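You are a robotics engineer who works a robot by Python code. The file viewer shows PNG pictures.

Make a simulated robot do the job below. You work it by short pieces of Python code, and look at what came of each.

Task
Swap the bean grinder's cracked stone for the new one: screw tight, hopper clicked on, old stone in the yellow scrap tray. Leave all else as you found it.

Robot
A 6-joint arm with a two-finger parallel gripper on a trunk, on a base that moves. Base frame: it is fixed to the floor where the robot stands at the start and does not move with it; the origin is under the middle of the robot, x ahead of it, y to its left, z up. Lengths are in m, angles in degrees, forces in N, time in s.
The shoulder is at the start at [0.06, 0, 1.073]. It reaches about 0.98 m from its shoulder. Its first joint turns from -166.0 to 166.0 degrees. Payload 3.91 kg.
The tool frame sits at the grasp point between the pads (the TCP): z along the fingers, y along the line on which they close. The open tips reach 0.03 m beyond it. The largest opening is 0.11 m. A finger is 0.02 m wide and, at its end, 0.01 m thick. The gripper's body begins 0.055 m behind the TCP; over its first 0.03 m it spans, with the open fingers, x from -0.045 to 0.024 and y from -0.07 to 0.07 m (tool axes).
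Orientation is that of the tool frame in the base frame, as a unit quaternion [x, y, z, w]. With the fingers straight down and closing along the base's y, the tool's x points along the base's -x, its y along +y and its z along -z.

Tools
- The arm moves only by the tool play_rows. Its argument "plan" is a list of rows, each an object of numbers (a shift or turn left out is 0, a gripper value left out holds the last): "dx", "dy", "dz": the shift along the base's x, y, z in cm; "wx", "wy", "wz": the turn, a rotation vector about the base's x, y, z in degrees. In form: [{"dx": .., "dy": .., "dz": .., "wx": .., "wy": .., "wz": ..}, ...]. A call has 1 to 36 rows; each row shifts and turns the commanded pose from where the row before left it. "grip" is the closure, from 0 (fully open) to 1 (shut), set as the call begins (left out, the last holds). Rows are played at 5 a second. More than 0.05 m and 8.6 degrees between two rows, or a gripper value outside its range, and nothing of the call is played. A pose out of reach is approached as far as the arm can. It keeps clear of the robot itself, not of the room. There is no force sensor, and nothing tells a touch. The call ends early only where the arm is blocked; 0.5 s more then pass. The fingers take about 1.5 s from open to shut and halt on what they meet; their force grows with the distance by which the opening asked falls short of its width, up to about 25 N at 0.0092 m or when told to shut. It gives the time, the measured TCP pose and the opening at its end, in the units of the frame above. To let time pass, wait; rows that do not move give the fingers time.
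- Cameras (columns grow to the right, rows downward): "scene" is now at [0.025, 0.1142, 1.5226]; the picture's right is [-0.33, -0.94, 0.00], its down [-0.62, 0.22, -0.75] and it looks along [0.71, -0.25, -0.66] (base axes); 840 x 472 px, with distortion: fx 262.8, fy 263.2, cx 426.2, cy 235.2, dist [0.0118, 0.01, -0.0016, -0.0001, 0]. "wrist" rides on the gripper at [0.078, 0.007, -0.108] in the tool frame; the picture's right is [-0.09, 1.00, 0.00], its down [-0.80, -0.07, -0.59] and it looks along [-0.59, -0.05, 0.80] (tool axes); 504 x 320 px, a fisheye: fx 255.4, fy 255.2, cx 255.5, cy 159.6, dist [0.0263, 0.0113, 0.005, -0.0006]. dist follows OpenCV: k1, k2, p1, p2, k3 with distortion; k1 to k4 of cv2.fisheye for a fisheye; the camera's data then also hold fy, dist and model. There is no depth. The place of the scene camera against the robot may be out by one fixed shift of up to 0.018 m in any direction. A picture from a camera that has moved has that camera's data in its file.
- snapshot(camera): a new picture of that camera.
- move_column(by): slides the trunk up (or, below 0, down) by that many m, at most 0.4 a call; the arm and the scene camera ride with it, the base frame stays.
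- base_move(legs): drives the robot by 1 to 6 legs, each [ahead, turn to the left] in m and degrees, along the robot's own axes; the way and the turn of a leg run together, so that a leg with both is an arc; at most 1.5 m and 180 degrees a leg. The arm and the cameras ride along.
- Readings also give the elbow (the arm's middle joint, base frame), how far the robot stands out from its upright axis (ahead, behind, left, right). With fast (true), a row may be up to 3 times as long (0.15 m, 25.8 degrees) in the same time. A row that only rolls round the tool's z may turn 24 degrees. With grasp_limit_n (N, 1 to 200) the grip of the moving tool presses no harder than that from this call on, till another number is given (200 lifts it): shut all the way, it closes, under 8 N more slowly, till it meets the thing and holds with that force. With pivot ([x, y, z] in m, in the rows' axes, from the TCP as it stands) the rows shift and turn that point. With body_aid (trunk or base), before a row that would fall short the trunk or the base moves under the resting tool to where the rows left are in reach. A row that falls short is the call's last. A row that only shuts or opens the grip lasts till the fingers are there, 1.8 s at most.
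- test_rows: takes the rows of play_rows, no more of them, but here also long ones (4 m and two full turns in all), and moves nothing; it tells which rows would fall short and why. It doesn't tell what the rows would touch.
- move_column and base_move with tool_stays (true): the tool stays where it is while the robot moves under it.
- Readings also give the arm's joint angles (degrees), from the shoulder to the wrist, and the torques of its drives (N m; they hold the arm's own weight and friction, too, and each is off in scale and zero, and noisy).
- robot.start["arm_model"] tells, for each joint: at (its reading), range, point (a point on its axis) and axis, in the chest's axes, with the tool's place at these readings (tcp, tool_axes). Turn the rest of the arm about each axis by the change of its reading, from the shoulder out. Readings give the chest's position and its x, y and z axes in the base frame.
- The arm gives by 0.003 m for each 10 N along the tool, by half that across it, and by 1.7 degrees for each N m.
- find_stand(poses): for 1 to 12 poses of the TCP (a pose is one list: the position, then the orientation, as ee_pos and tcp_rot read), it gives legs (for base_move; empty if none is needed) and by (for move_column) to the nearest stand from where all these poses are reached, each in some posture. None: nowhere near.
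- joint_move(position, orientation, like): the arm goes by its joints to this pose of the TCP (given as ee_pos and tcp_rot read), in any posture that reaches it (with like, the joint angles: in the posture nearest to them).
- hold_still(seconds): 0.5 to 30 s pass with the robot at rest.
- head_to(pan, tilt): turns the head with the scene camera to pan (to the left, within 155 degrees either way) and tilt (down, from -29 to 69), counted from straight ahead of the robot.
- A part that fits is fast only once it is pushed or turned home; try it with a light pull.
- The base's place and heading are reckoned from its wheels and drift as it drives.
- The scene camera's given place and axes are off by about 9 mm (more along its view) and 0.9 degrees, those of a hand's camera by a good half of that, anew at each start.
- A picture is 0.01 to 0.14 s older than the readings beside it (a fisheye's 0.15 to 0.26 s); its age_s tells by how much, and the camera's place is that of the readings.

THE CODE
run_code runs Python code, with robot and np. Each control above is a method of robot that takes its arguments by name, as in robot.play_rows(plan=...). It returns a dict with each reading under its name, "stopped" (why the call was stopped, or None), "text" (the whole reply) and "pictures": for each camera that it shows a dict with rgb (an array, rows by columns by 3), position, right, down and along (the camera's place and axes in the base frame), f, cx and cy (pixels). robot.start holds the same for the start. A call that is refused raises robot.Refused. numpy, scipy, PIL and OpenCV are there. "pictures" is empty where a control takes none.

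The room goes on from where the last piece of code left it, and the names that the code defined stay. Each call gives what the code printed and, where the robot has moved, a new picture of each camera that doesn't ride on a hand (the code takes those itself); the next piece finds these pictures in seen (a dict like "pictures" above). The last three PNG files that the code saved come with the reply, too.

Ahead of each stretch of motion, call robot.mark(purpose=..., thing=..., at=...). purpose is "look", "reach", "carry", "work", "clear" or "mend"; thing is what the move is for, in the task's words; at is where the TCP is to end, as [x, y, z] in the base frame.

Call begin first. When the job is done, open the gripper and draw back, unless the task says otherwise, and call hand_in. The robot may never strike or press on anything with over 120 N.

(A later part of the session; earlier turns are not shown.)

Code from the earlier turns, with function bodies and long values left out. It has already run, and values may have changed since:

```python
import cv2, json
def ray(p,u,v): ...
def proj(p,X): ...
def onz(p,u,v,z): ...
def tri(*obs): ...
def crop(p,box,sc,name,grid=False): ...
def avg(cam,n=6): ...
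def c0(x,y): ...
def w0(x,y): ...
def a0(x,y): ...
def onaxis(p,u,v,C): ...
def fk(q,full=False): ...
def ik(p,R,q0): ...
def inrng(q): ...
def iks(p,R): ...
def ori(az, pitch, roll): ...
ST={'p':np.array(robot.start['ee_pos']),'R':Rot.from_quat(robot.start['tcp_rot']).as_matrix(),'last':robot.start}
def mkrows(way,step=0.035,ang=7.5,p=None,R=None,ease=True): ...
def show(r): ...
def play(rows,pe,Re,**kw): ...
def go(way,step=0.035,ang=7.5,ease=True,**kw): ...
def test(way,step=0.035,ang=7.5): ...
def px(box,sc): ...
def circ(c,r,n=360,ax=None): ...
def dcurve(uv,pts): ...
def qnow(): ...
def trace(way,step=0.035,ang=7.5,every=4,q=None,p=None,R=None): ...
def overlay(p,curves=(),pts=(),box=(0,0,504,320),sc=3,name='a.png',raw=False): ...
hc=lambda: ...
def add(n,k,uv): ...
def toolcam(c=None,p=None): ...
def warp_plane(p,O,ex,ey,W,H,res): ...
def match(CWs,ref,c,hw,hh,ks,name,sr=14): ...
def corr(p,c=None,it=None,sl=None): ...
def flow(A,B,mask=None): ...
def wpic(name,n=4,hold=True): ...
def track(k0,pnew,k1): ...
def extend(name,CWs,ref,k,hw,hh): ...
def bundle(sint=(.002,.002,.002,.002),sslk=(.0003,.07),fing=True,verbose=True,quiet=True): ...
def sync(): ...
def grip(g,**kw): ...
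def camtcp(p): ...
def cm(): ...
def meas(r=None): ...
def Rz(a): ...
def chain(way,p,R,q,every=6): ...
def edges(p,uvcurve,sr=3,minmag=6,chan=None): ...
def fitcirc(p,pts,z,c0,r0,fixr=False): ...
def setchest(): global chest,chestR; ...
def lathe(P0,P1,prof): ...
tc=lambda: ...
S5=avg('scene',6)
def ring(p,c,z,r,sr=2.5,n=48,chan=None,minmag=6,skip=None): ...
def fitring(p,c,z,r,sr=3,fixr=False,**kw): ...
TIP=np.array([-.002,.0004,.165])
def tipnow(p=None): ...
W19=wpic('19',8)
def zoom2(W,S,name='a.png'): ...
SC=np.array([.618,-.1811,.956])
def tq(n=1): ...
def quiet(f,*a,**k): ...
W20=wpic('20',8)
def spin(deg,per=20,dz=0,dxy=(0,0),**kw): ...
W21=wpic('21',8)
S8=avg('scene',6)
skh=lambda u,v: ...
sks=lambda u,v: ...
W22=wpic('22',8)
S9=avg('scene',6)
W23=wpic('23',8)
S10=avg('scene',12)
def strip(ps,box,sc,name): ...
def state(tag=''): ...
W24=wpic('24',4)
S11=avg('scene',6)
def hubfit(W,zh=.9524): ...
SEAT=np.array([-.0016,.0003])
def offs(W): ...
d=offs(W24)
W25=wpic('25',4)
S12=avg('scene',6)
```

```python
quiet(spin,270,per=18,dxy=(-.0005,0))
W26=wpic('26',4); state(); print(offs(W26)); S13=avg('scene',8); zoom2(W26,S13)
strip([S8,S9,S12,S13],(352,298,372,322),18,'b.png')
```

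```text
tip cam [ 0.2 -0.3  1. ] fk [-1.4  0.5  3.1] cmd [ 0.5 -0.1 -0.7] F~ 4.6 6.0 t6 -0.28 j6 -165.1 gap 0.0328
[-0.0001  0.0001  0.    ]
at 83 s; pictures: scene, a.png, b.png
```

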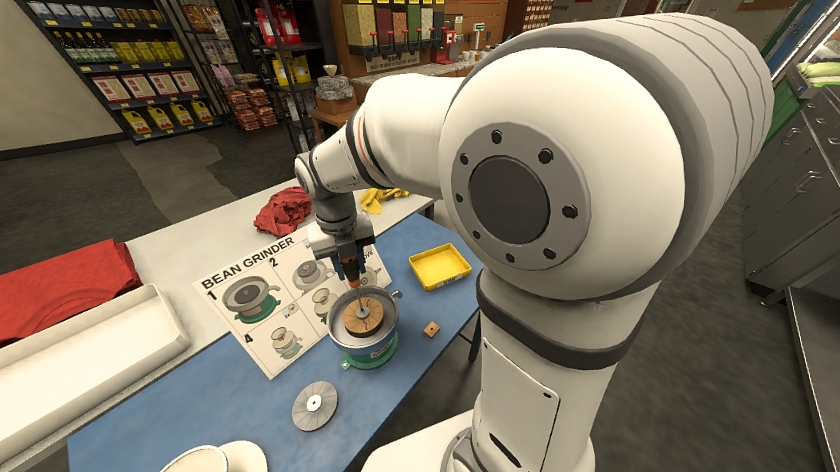

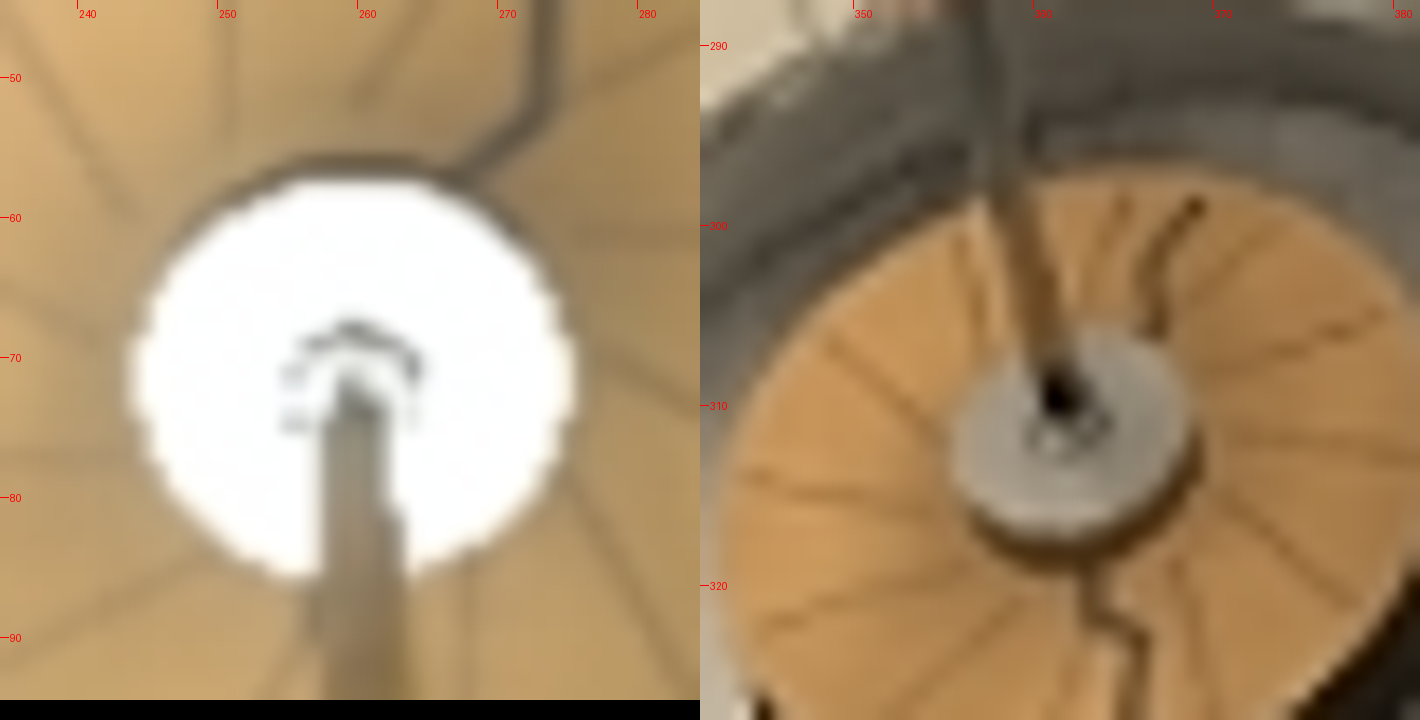

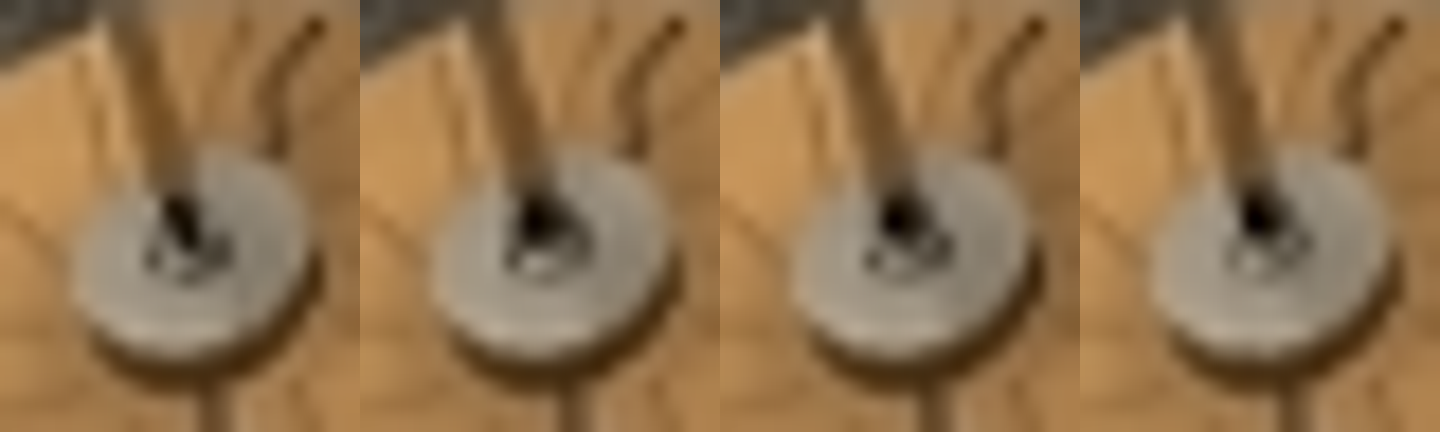

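```python
def vis(W,r=.0498,z=.941,chan=[1,0,-1]):
    x,m,n=fitring(W,SC,z,r,chan=chan,skip=sks,n=240); q=corr(W); pc,Rc=camtcp(W)
    C=q['position']+(np.array([x[0],x[1],z])-q['position'])*r/x[2]   # true centre as seen from the camera
    t=Rc.T@(C+[0,0,.015]-pc); return t
for n,W in [('19',W19),('20',W20),('21',W21),('22',W22),('23',W23),('24',W24),('25',W25),('26',W26)]:
    print(n,(vis(W)*1000).round(2))
strip([W20,W21,W22,W25,W26],(250,62,270,82),15,'a.png')
```

```text
19 [ -3.49  -0.25 169.05]
20 [ -1.54   0.51 166.31]
21 [ -1.59   0.33 164.08]
22 [ -1.64   0.56 166.24]
23 [ -2.06   0.83 177.28]
24 [ -1.1    2.51 167.31]
25 [ -1.21   2.   167.03]
26 [ -1.63   0.48 167.02]
at 83 s; pictures: a.png
```

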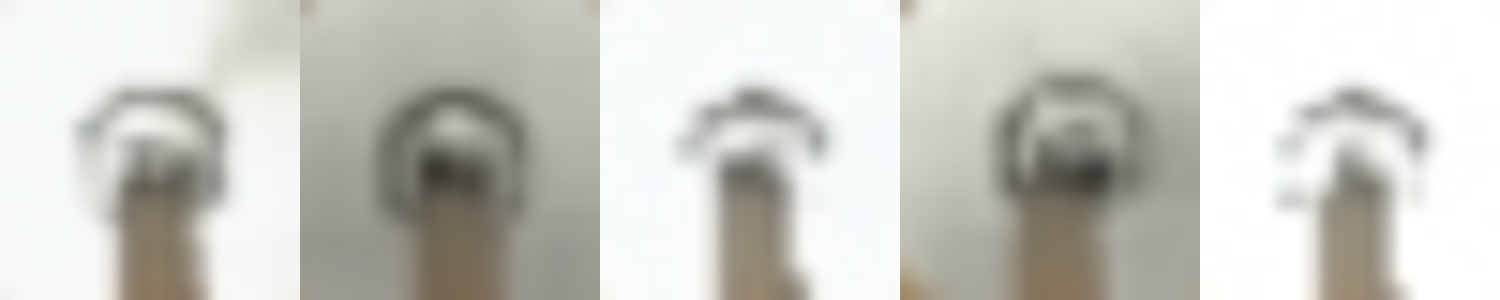

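```python
SEATV=np.array([-.0016,.0005])
def offv(W):
    t=vis(W); pc,Rc=camtcp(W); d=Rc@np.r_[t[:2]-SEATV,0]; d[2]=0; return d,t[2]
def rows_spin(deg,per,dz=0,dxy=(0,0)):
    n=int(np.ceil(abs(deg)/per)); return [dict(wz=deg/n,dz=dz*100/n,dx=dxy[0]*100/n,dy=dxy[1]*100/n) for i in range(n)]
def pivplay(rows,**kw):
    pv=ST['R']@np.r_[TIP[:2],0]; pv[2]=0
    deg=sum(r.get('wz',0) for r in rows); d=np.array([sum(r.get(k,0) for r in rows) for k in('dx','dy','dz')])/100
    return quiet(play,rows,ST['p']+pv-Rz(deg)@pv+d,Rz(deg)@ST['R'],pivot=pv.tolist(),**kw)
LOG=[]
def rewind(deg,lift=.008):
    pivplay([dict(dz=lift*50),dict(dz=lift*50),dict(dz=0)]+rows_spin(deg,23))
    W=wpic('r',4); d,z=offv(W); state('rewound'); print('  offset mm',(d*1000).round(1),'z',round(z*1000,1)); return W,d,z
def stroke(deg,d,down,dz=0,per=18):
    pivplay([dict(dx=d[0]*100,dy=d[1]*100,dz=-down*25),dict(dz=-down*40),dict(dz=-down*35),dict(dz=0)]+rows_spin(deg,per,dz))
    W=wpic('s',4); d,z=offv(W); state('turned'); print('  offset mm',(d*1000).round(1),'z',round(z*1000,2)); S=avg('scene',6); LOG.append((W,S,z)); return W,S
Wr,d,z=rewind(-270,.009)
Sr=avg('scene',6); zoom2(Wr,Sr,'b.png')
```

```text
rewound tip cam [ 0.6 -1.9  7.9] fk [-1.4 -1.1  9.2] cmd [ 0.5 -0.1  8.3] F~ -1.0 0.8 t6 -0.4 j6 105.6 gap 0.0328
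  offset mm [0.2 1.1 0. ] z 171.6
at 87 s; pictures: scene, b.png
```

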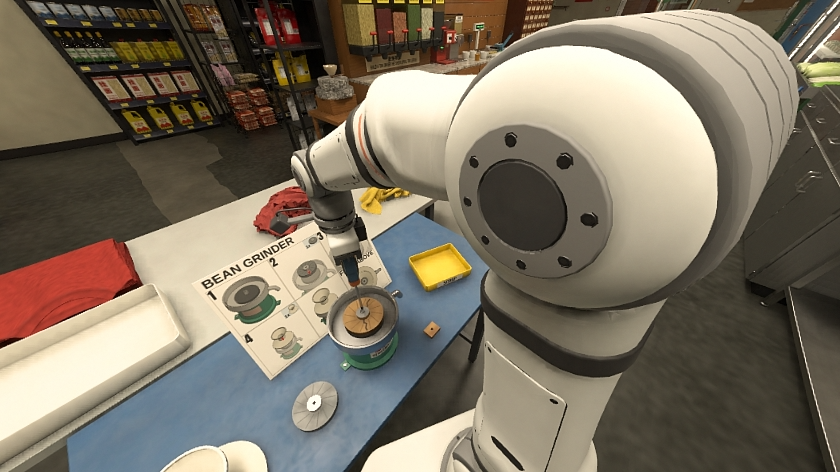

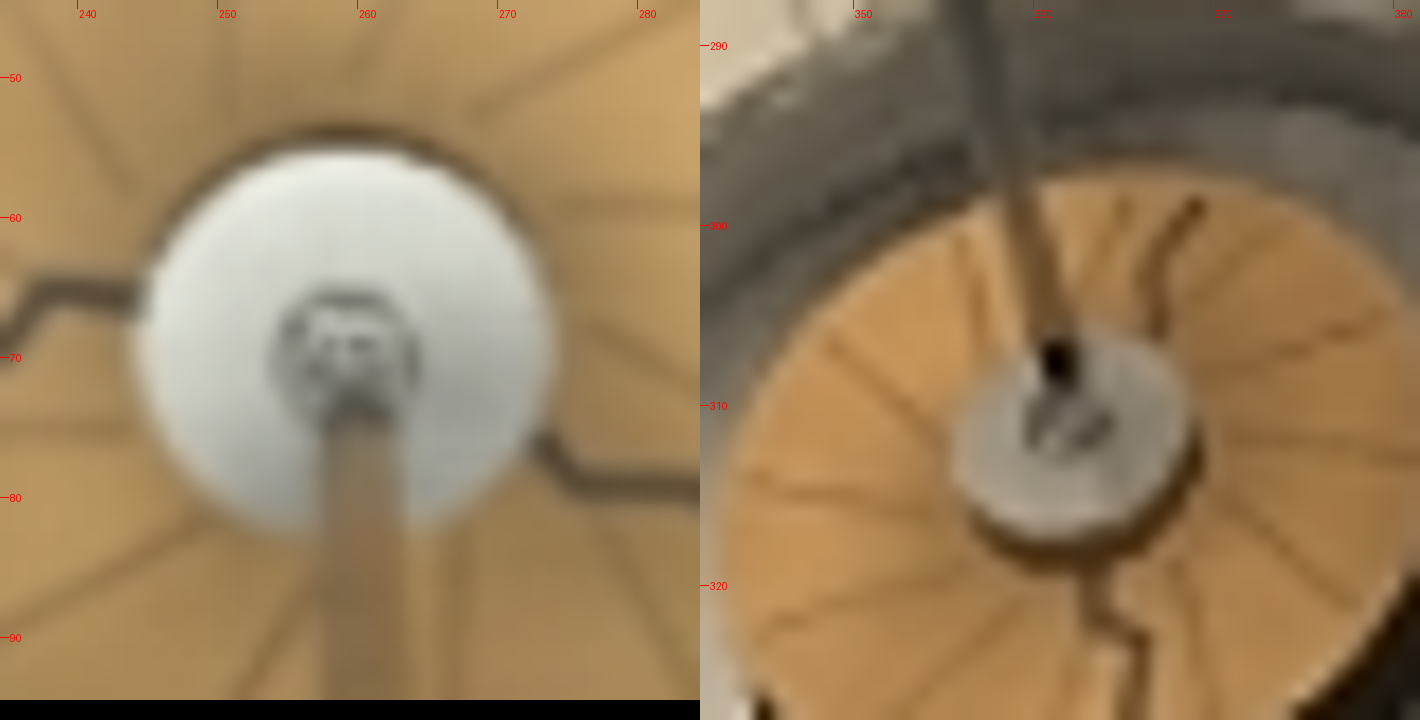

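```python
W,S=stroke(270,d*.8,.009,dz=.0007)
zoom2(W,S); strip([S9,S13,S],(352,298,372,322),18,'b.png')
```

```text
turned tip cam [-0.9  1.8  1.9] fk [-1.2  0.8  3.9] cmd [ 0.6  0.7 -0. ] F~ 4.5 6.1 t6 -0.29 j6 -164.4 gap 0.0328
  offset mm [-0.1  0.2  0. ] z 167.9
at 92 s; pictures: scene, a.png, b.png
```

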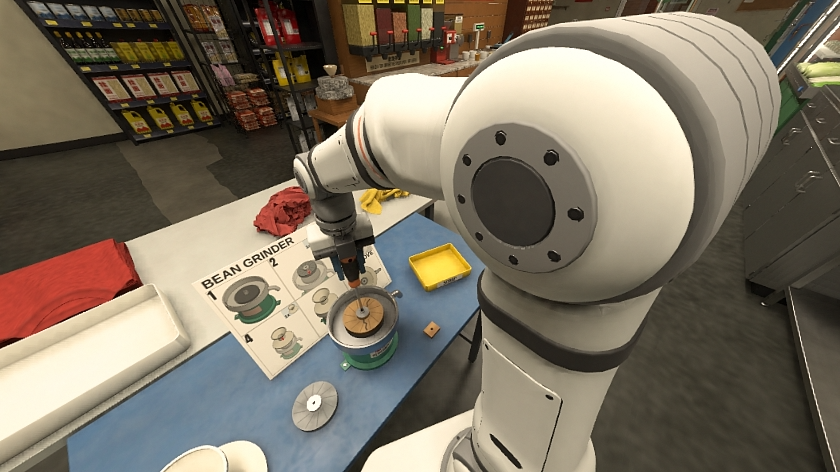

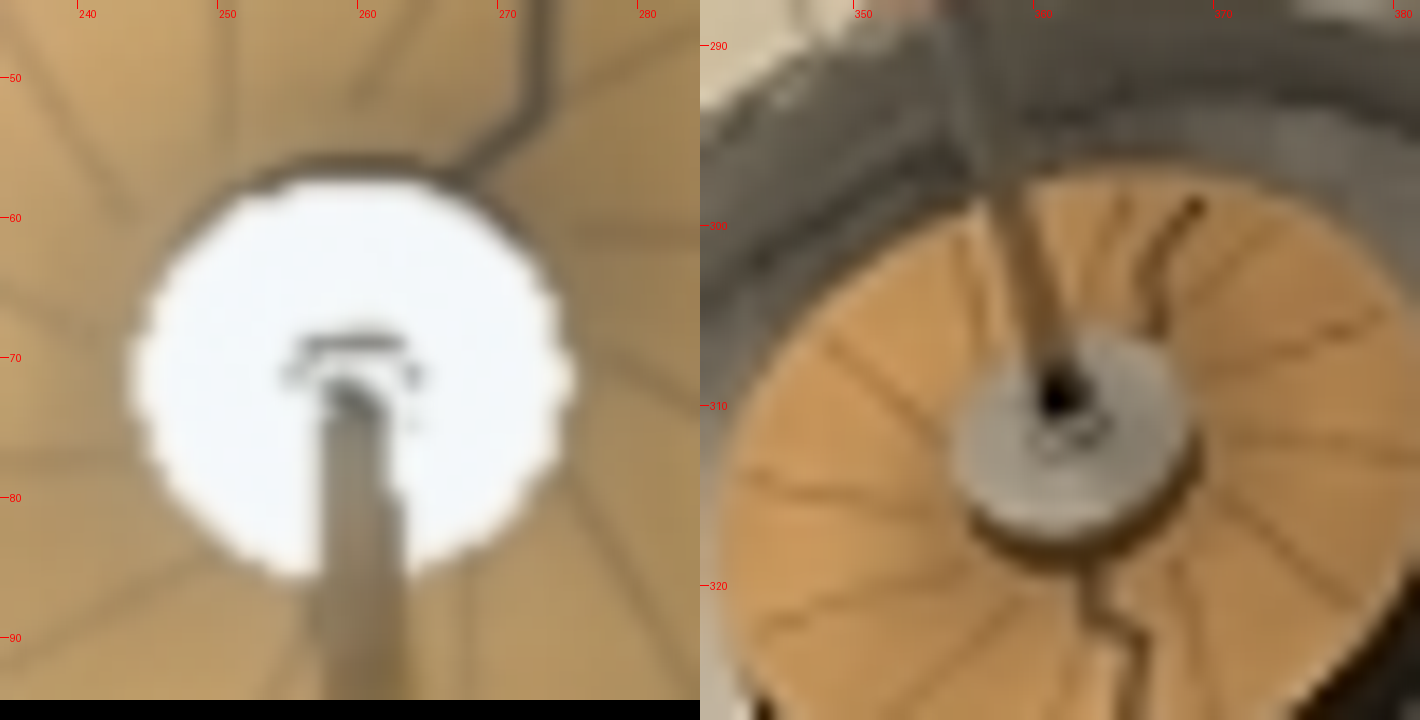

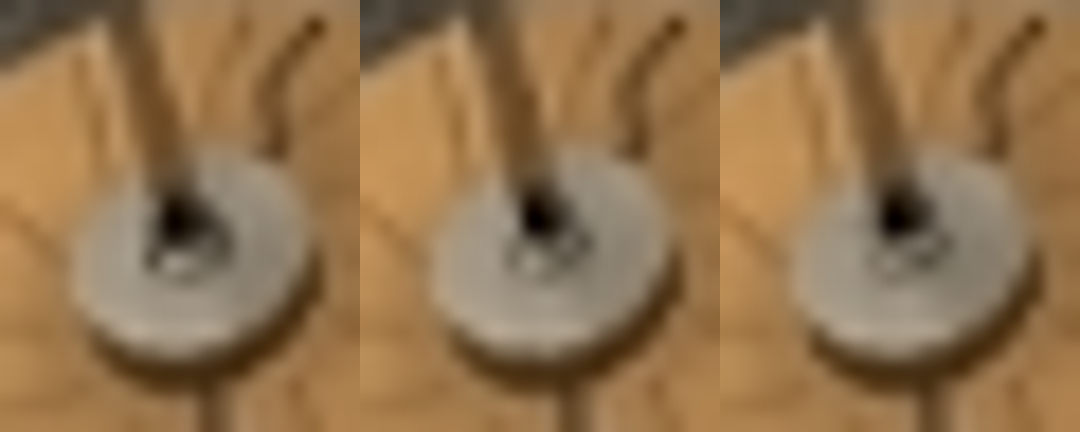

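```python
Wr,d,z=rewind(-270,.009)
Sr2=avg('scene',6); zoom2(Wr,Sr2,'b.png')
```

```text
rewound tip cam [-1.4  2.1  6.9] fk [-1.2  0.9  9.8] cmd [0.6 0.7 9. ] F~ -1.1 -0.4 t6 -0.34 j6 105.8 gap 0.0328
  offset mm [ 0.1 -1.   0. ] z 172.2
at 96 s; pictures: scene, b.png
```

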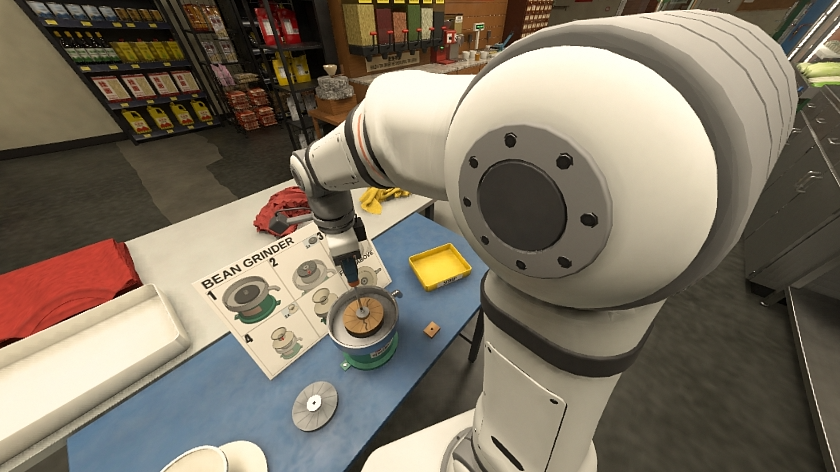

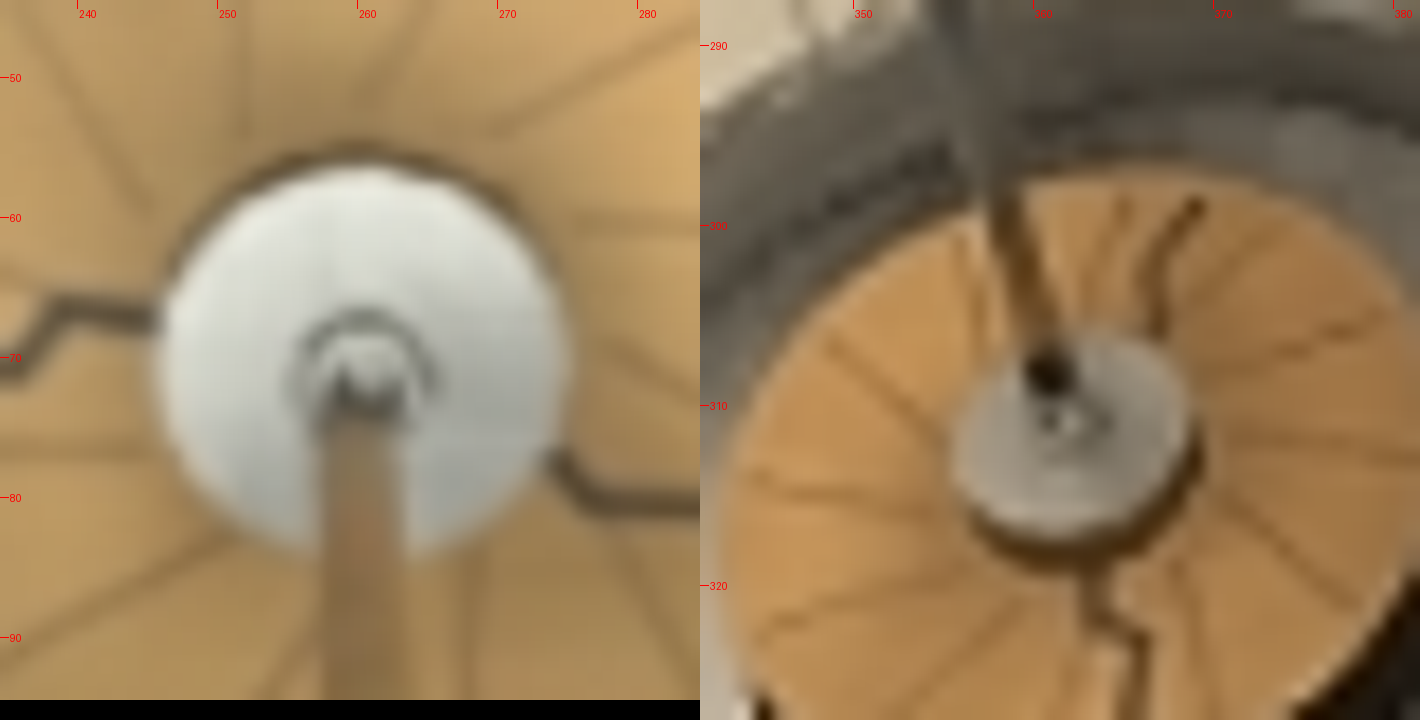

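```python
W,S=stroke(270,d*.5,.009,dz=.0008)
zoom2(W,S); strip([S9,S13,LOG[0][1],S],(352,298,372,322),18,'b.png')
```

```text
turned tip cam [0.2 0.4 3.5] fk [-0.3  0.3  4.3] cmd [0.7 0.2 0.8] F~ 4.2 5.2 t6 -0.31 j6 -164.5 gap 0.0328
  offset mm [-0.3  0.4  0. ] z 168.38
at 101 s; pictures: scene, a.png, b.png
```

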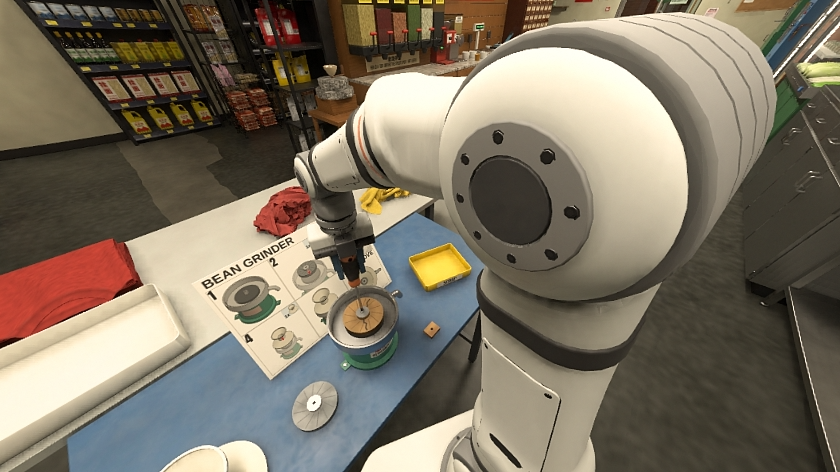

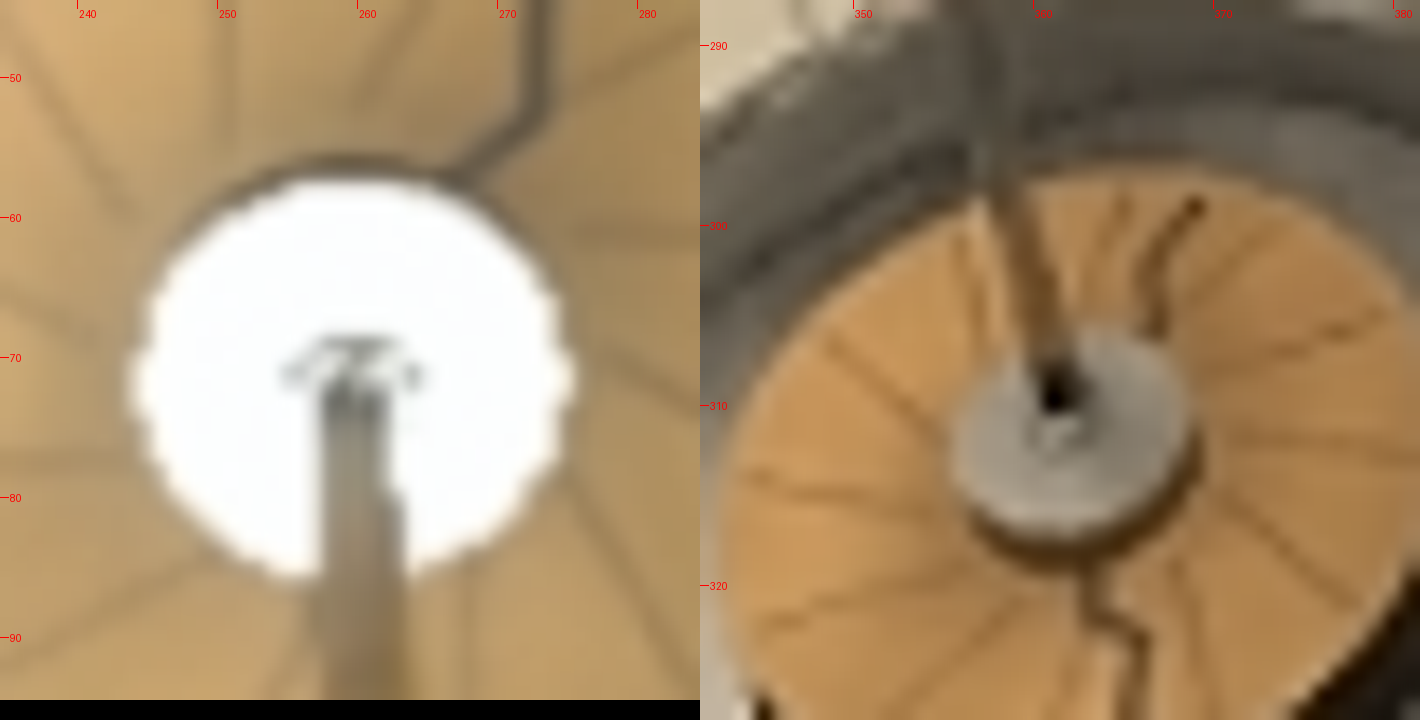

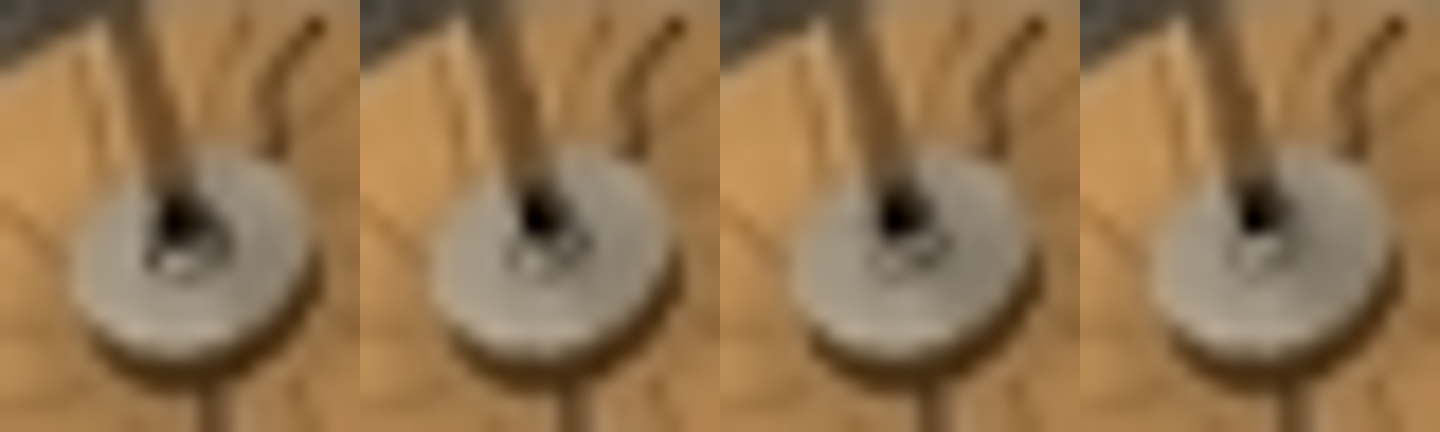

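```python
Wr,d,z=rewind(-270,.009)
Sr3=avg('scene',6); zoom2(Wr,Sr3,'b.png'); strip([S5,S10,Sr,Sr2,Sr3],(352,298,372,322),15,'a.png')
```

```text
rewound tip cam [0.2 0.3 9.5] fk [ 0.   0.9 10.9] cmd [0.7 0.2 9.8] F~ -0.1 0.4 t6 -0.35 j6 105.4 gap 0.0328
  offset mm [-0.8 -0.6  0. ] z 173.4
at 105 s; pictures: scene, b.png, a.png
```

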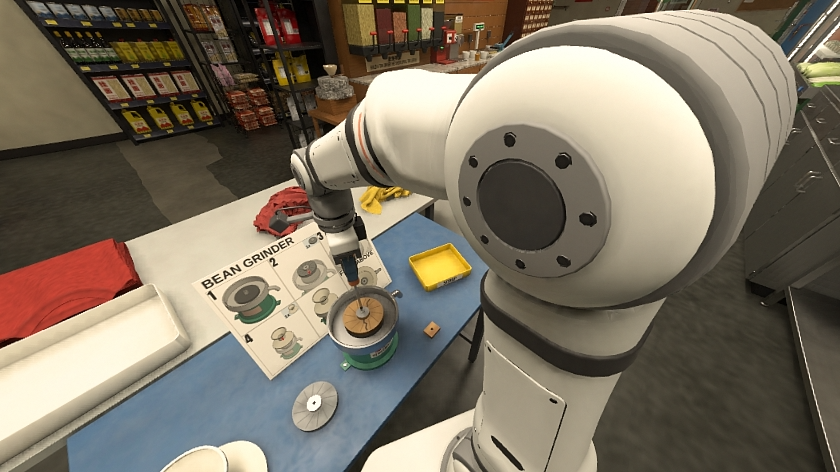

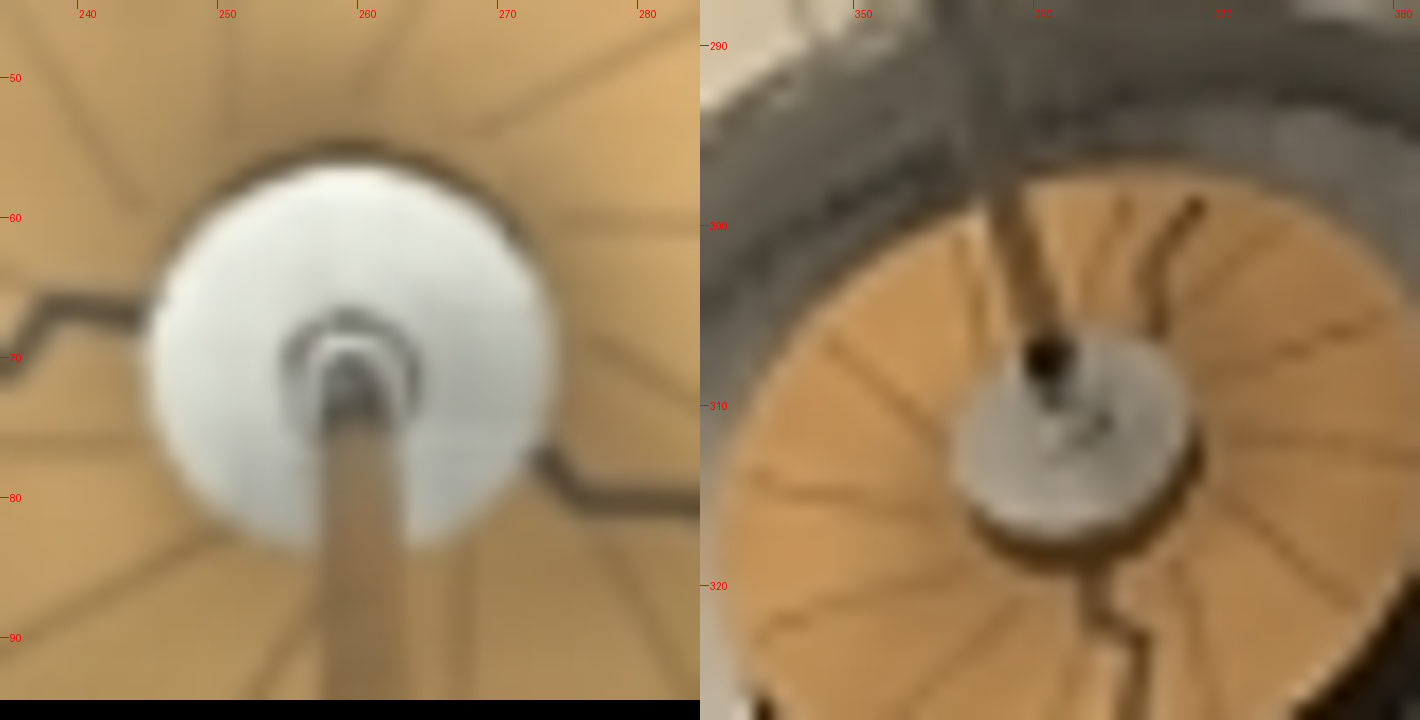

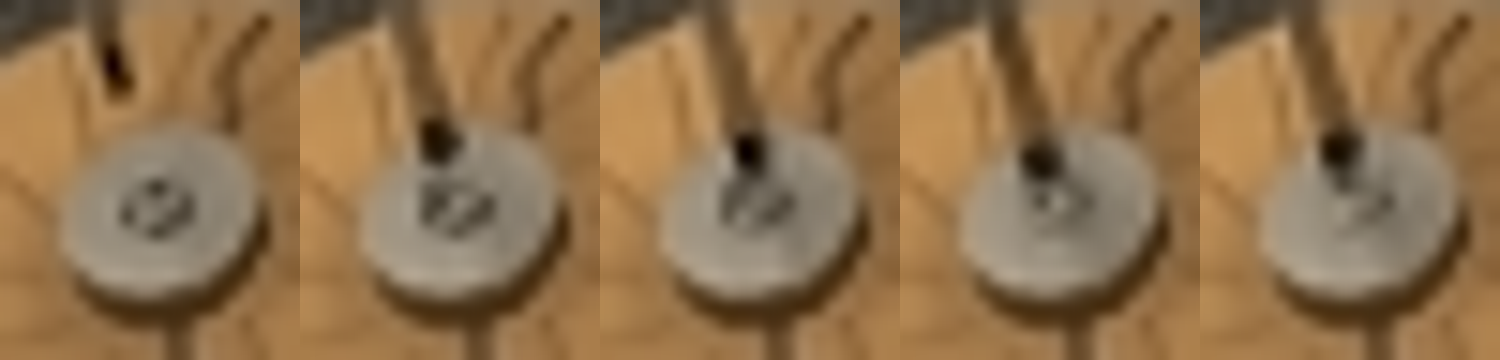

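```python
W,S=stroke(270,d*.5,.009,dz=.0007)
zoom2(W,S)
def relz(Wa,Wb):
    # height change of the camera from warping both pictures onto the stone's plane
    out=[]
    def top(W):
        q=corr(Wa); q=dict(q); q['rgb']=W['rgb']
        return cv2.GaussianBlur(cv2.cvtColor(warp_plane(q,np.array([SC[0]-.1,SC[1]-.1,.941]),np.array([1.,0,0]),np.array([0,1.,0]),400,400,.0005)[0],cv2.COLOR_RGB2GRAY).astype(np.float32),(0,0),1)
    A,B=top(Wa),top(Wb); yy,xx=np.mgrid[:400,:400]; r=np.hypot(xx-200,yy-200)*.0005
    q=corr(Wa); X=np.stack([SC[0]-.1+xx.ravel()*.0005,SC[1]-.1+yy.ravel()*.0005,np.full(160000,.941)],1); uv=proj(q,X).reshape(400,400,2)
    m=(r>.02)&(r<.054)&(uv[...,1]>3)&~((abs(uv[...,0]-260)<26)&(uv[...,1]>92))&~((abs(uv[...,0]-260)<6)&(uv[...,1]>70))
    M=np.eye(2,3,dtype=np.float32); _,M=cv2.findTransformECC(A,B,M,cv2.MOTION_AFFINE,(3,100,1e-7),m.astype(np.uint8),1)
    s=np.sqrt(np.linalg.det(M[:,:2])); return (1/s-1)*(q['position'][2]-.941)*1000
print([round(float(relz(W22,w)),2) for w in [W26]+[l[0] for l in LOG]])
```

```text
turned tip cam [0.5 1.9 2.9] fk [-0.9  0.   5.1] cmd [ 0.3 -0.1  1.5] F~ 4.4 6.5 t6 -0.27 j6 -164.6 gap 0.0328
  offset mm [-0.2  0.1  0. ] z 168.9
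[0.53, 1.36, 1.78, 2.43]
at 109 s; pictures: scene, a.png
```

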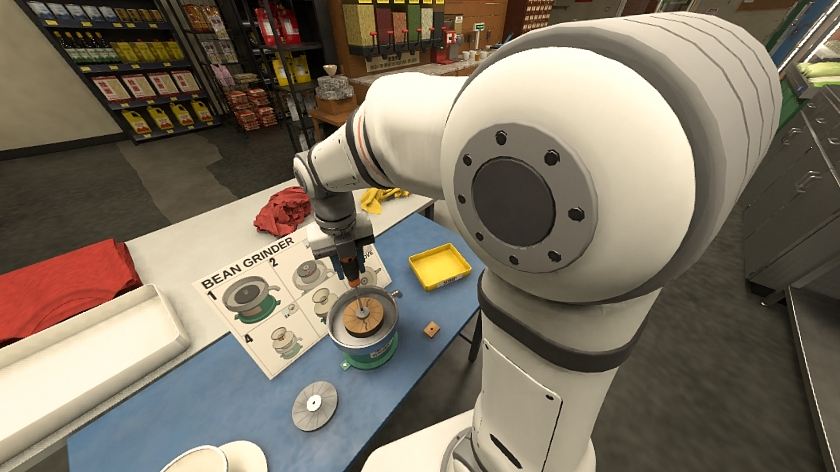

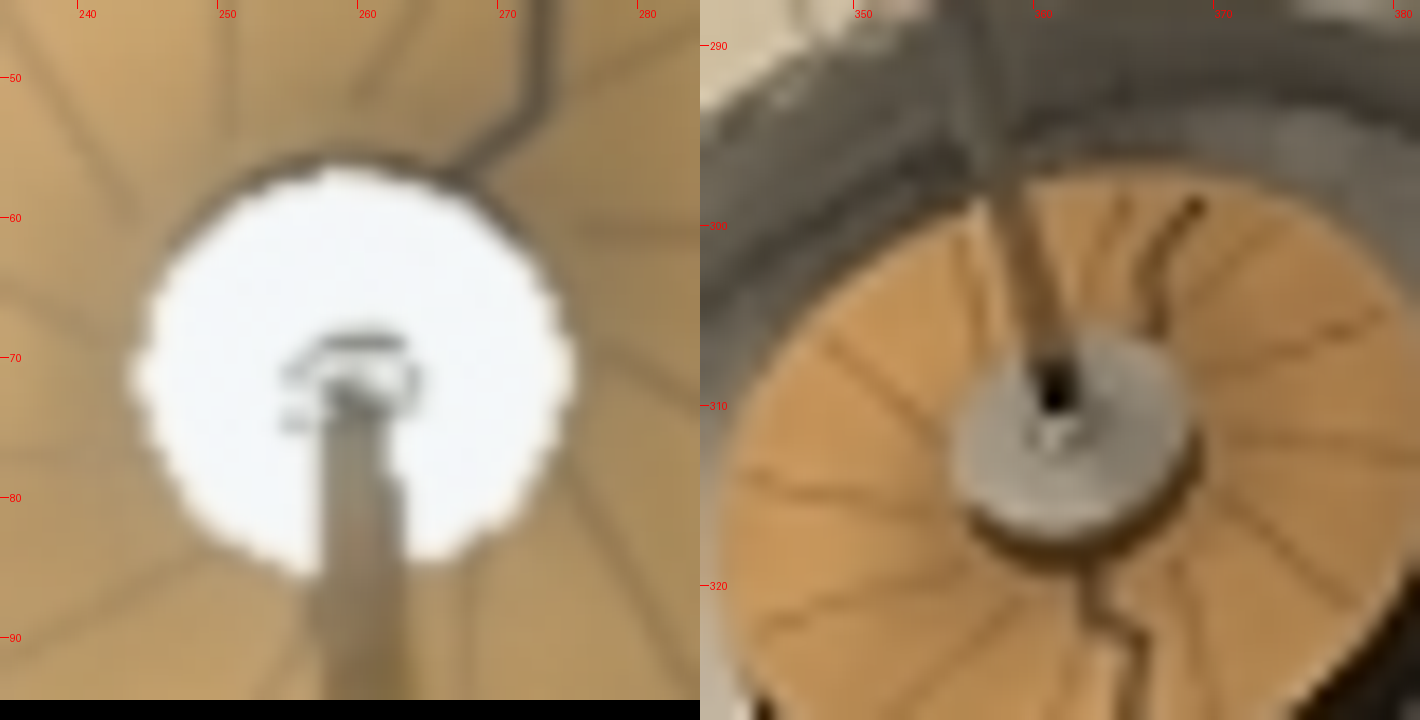

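```python
Wr,d,z=rewind(-270,.009)
Sr4=avg('scene',6); zoom2(Wr,Sr4,'b.png'); strip([S5,Sr,Sr2,Sr3,Sr4],(352,298,372,322),15,'a.png')
```

```text
rewound tip cam [-0.6 -1.  10.2] fk [-1.6 -0.5 11.8] cmd [ 0.3 -0.1 10.5] F~ 0.2 0.7 t6 -0.31 j6 105.6 gap 0.0328
  offset mm [0.3 0.1 0. ] z 174.4
at 113 s; pictures: scene, b.png, a.png
```

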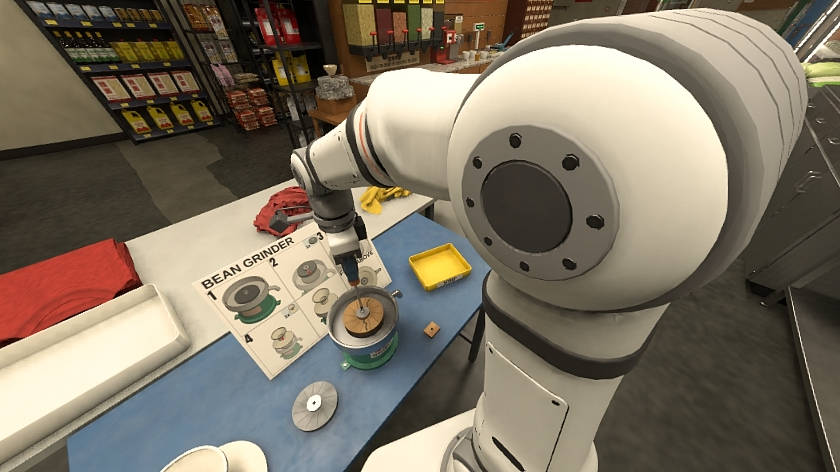

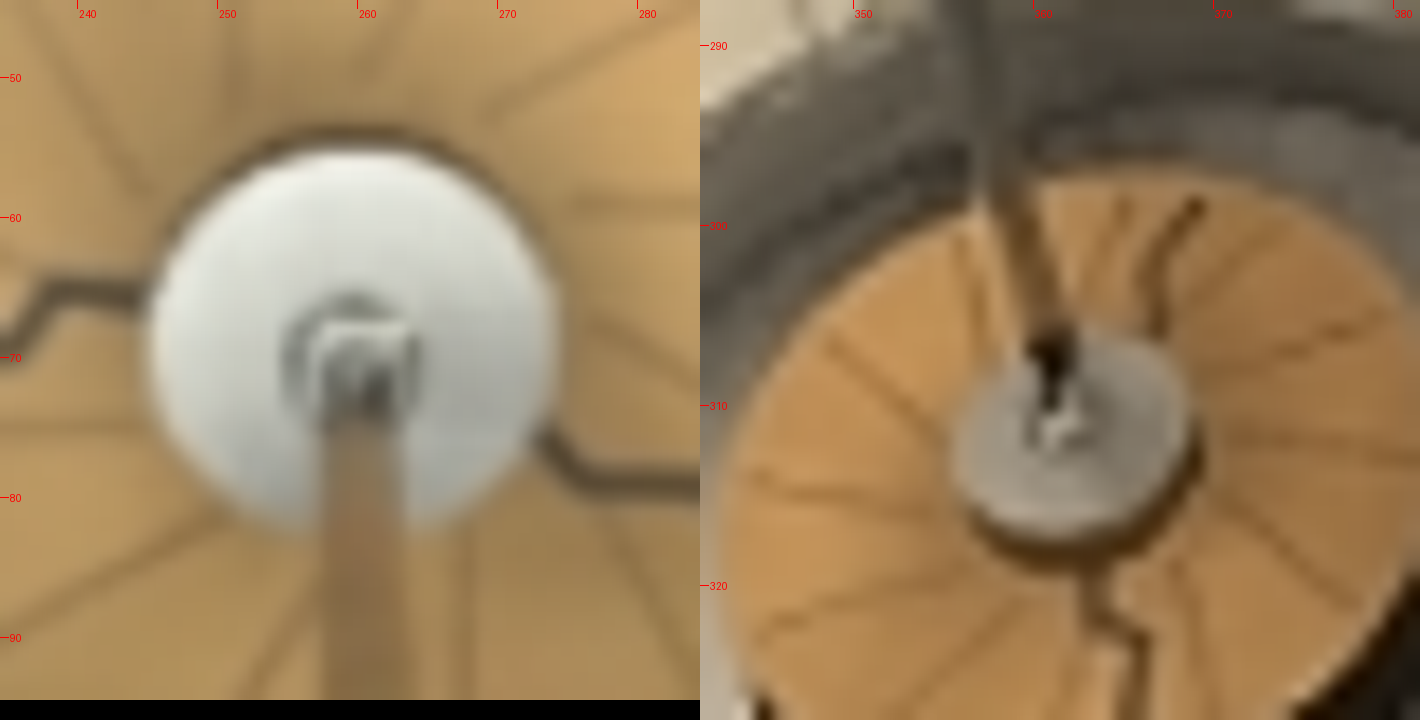

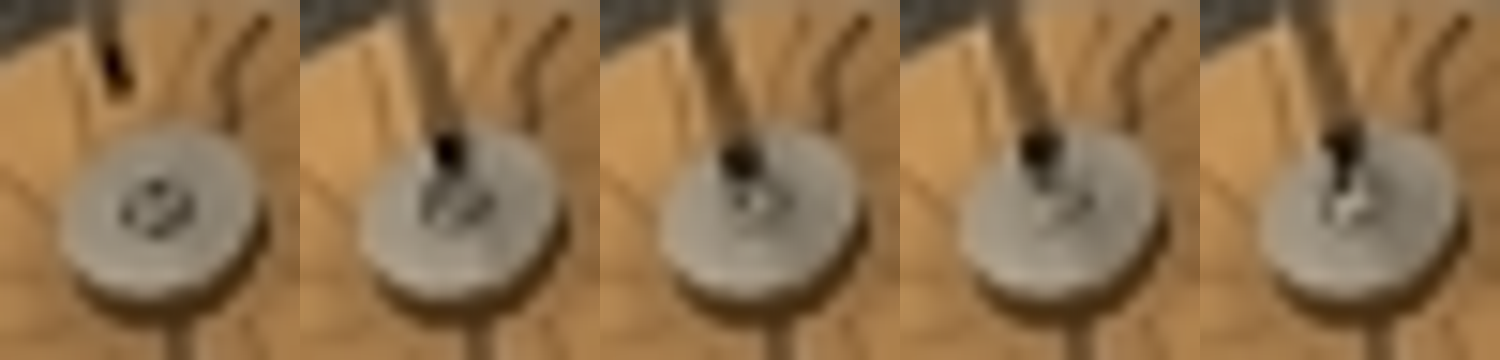

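```python
W,S=stroke(270,d*.5,.009,dz=.0006)
zoom2(W,S)
print([round(float(relz(W22,w)),2) for w in [W26]+[l[0] for l in LOG]])
```

```text
turned tip cam [0.6 1.  4.7] fk [-0.6  0.2  5.8] cmd [ 0.4 -0.   2.1] F~ 7.3 8.9 t6 -0.34 j6 -164.8 gap 0.0328
  offset mm [-0.2 -0.1  0. ] z 169.96
[0.53, 1.36, 1.78, 2.43, 3.85]
at 118 s; pictures: scene, a.png
```

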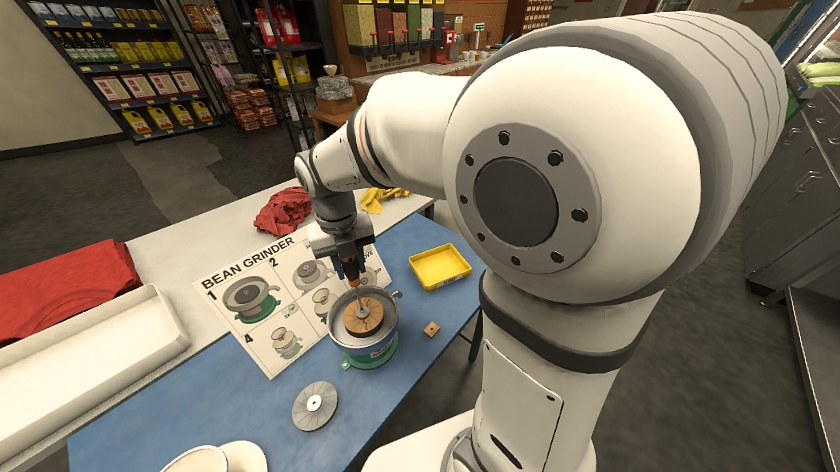

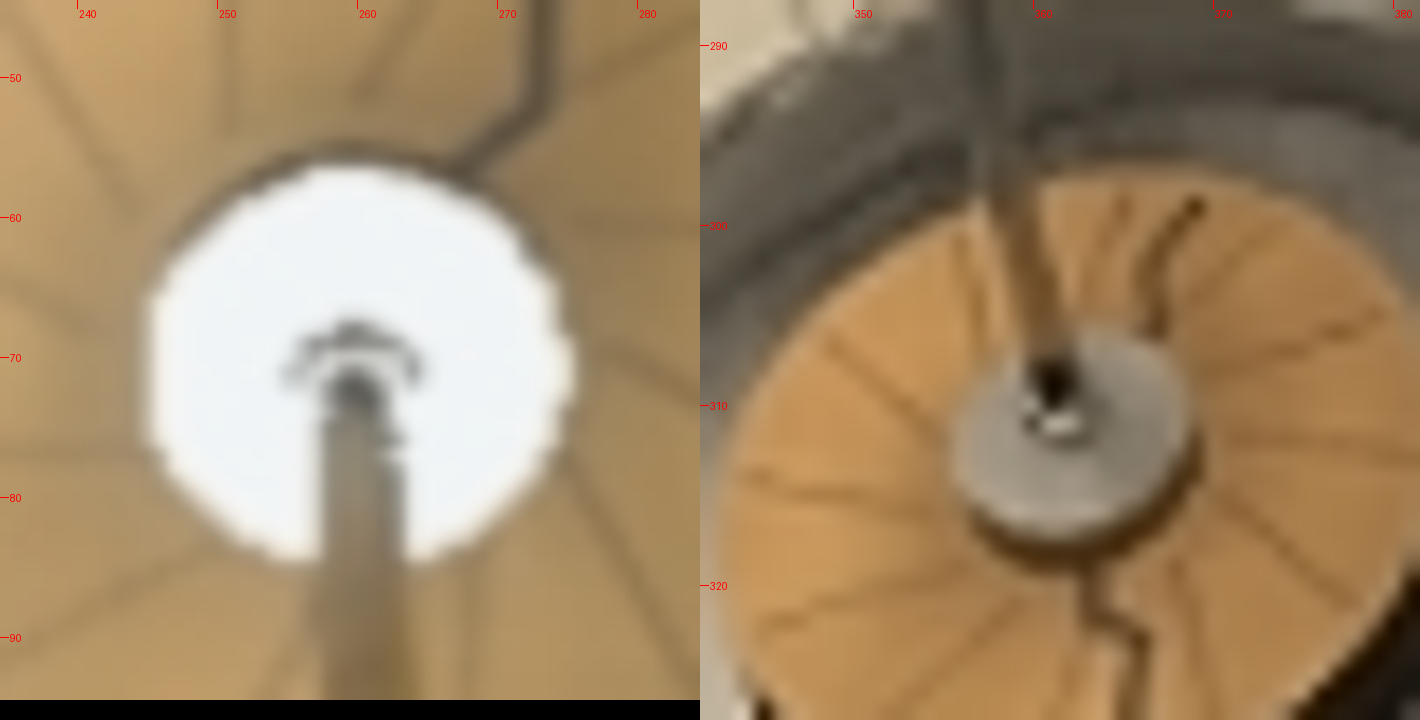

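```python
pivplay([dict(dz=.4),dict(dz=.4),dict(dz=.3)])
Wl=wpic('l',4); state(); Sl=avg('scene',8); zoom2(Wl,Sl,'b.png'); strip([S5,Sr4,LOG[-1][1],Sl],(352,298,372,322),18,'a.png')
```

```text
tip cam [ 1.1 -0.1 11.8] fk [-0.5  0.4 13.6] cmd [ 0.4 -0.  13.1] F~ 0.7 0.8 t6 -0.31 j6 -164.7 gap 0.0328
at 120 s; pictures: scene, b.png, a.png
```

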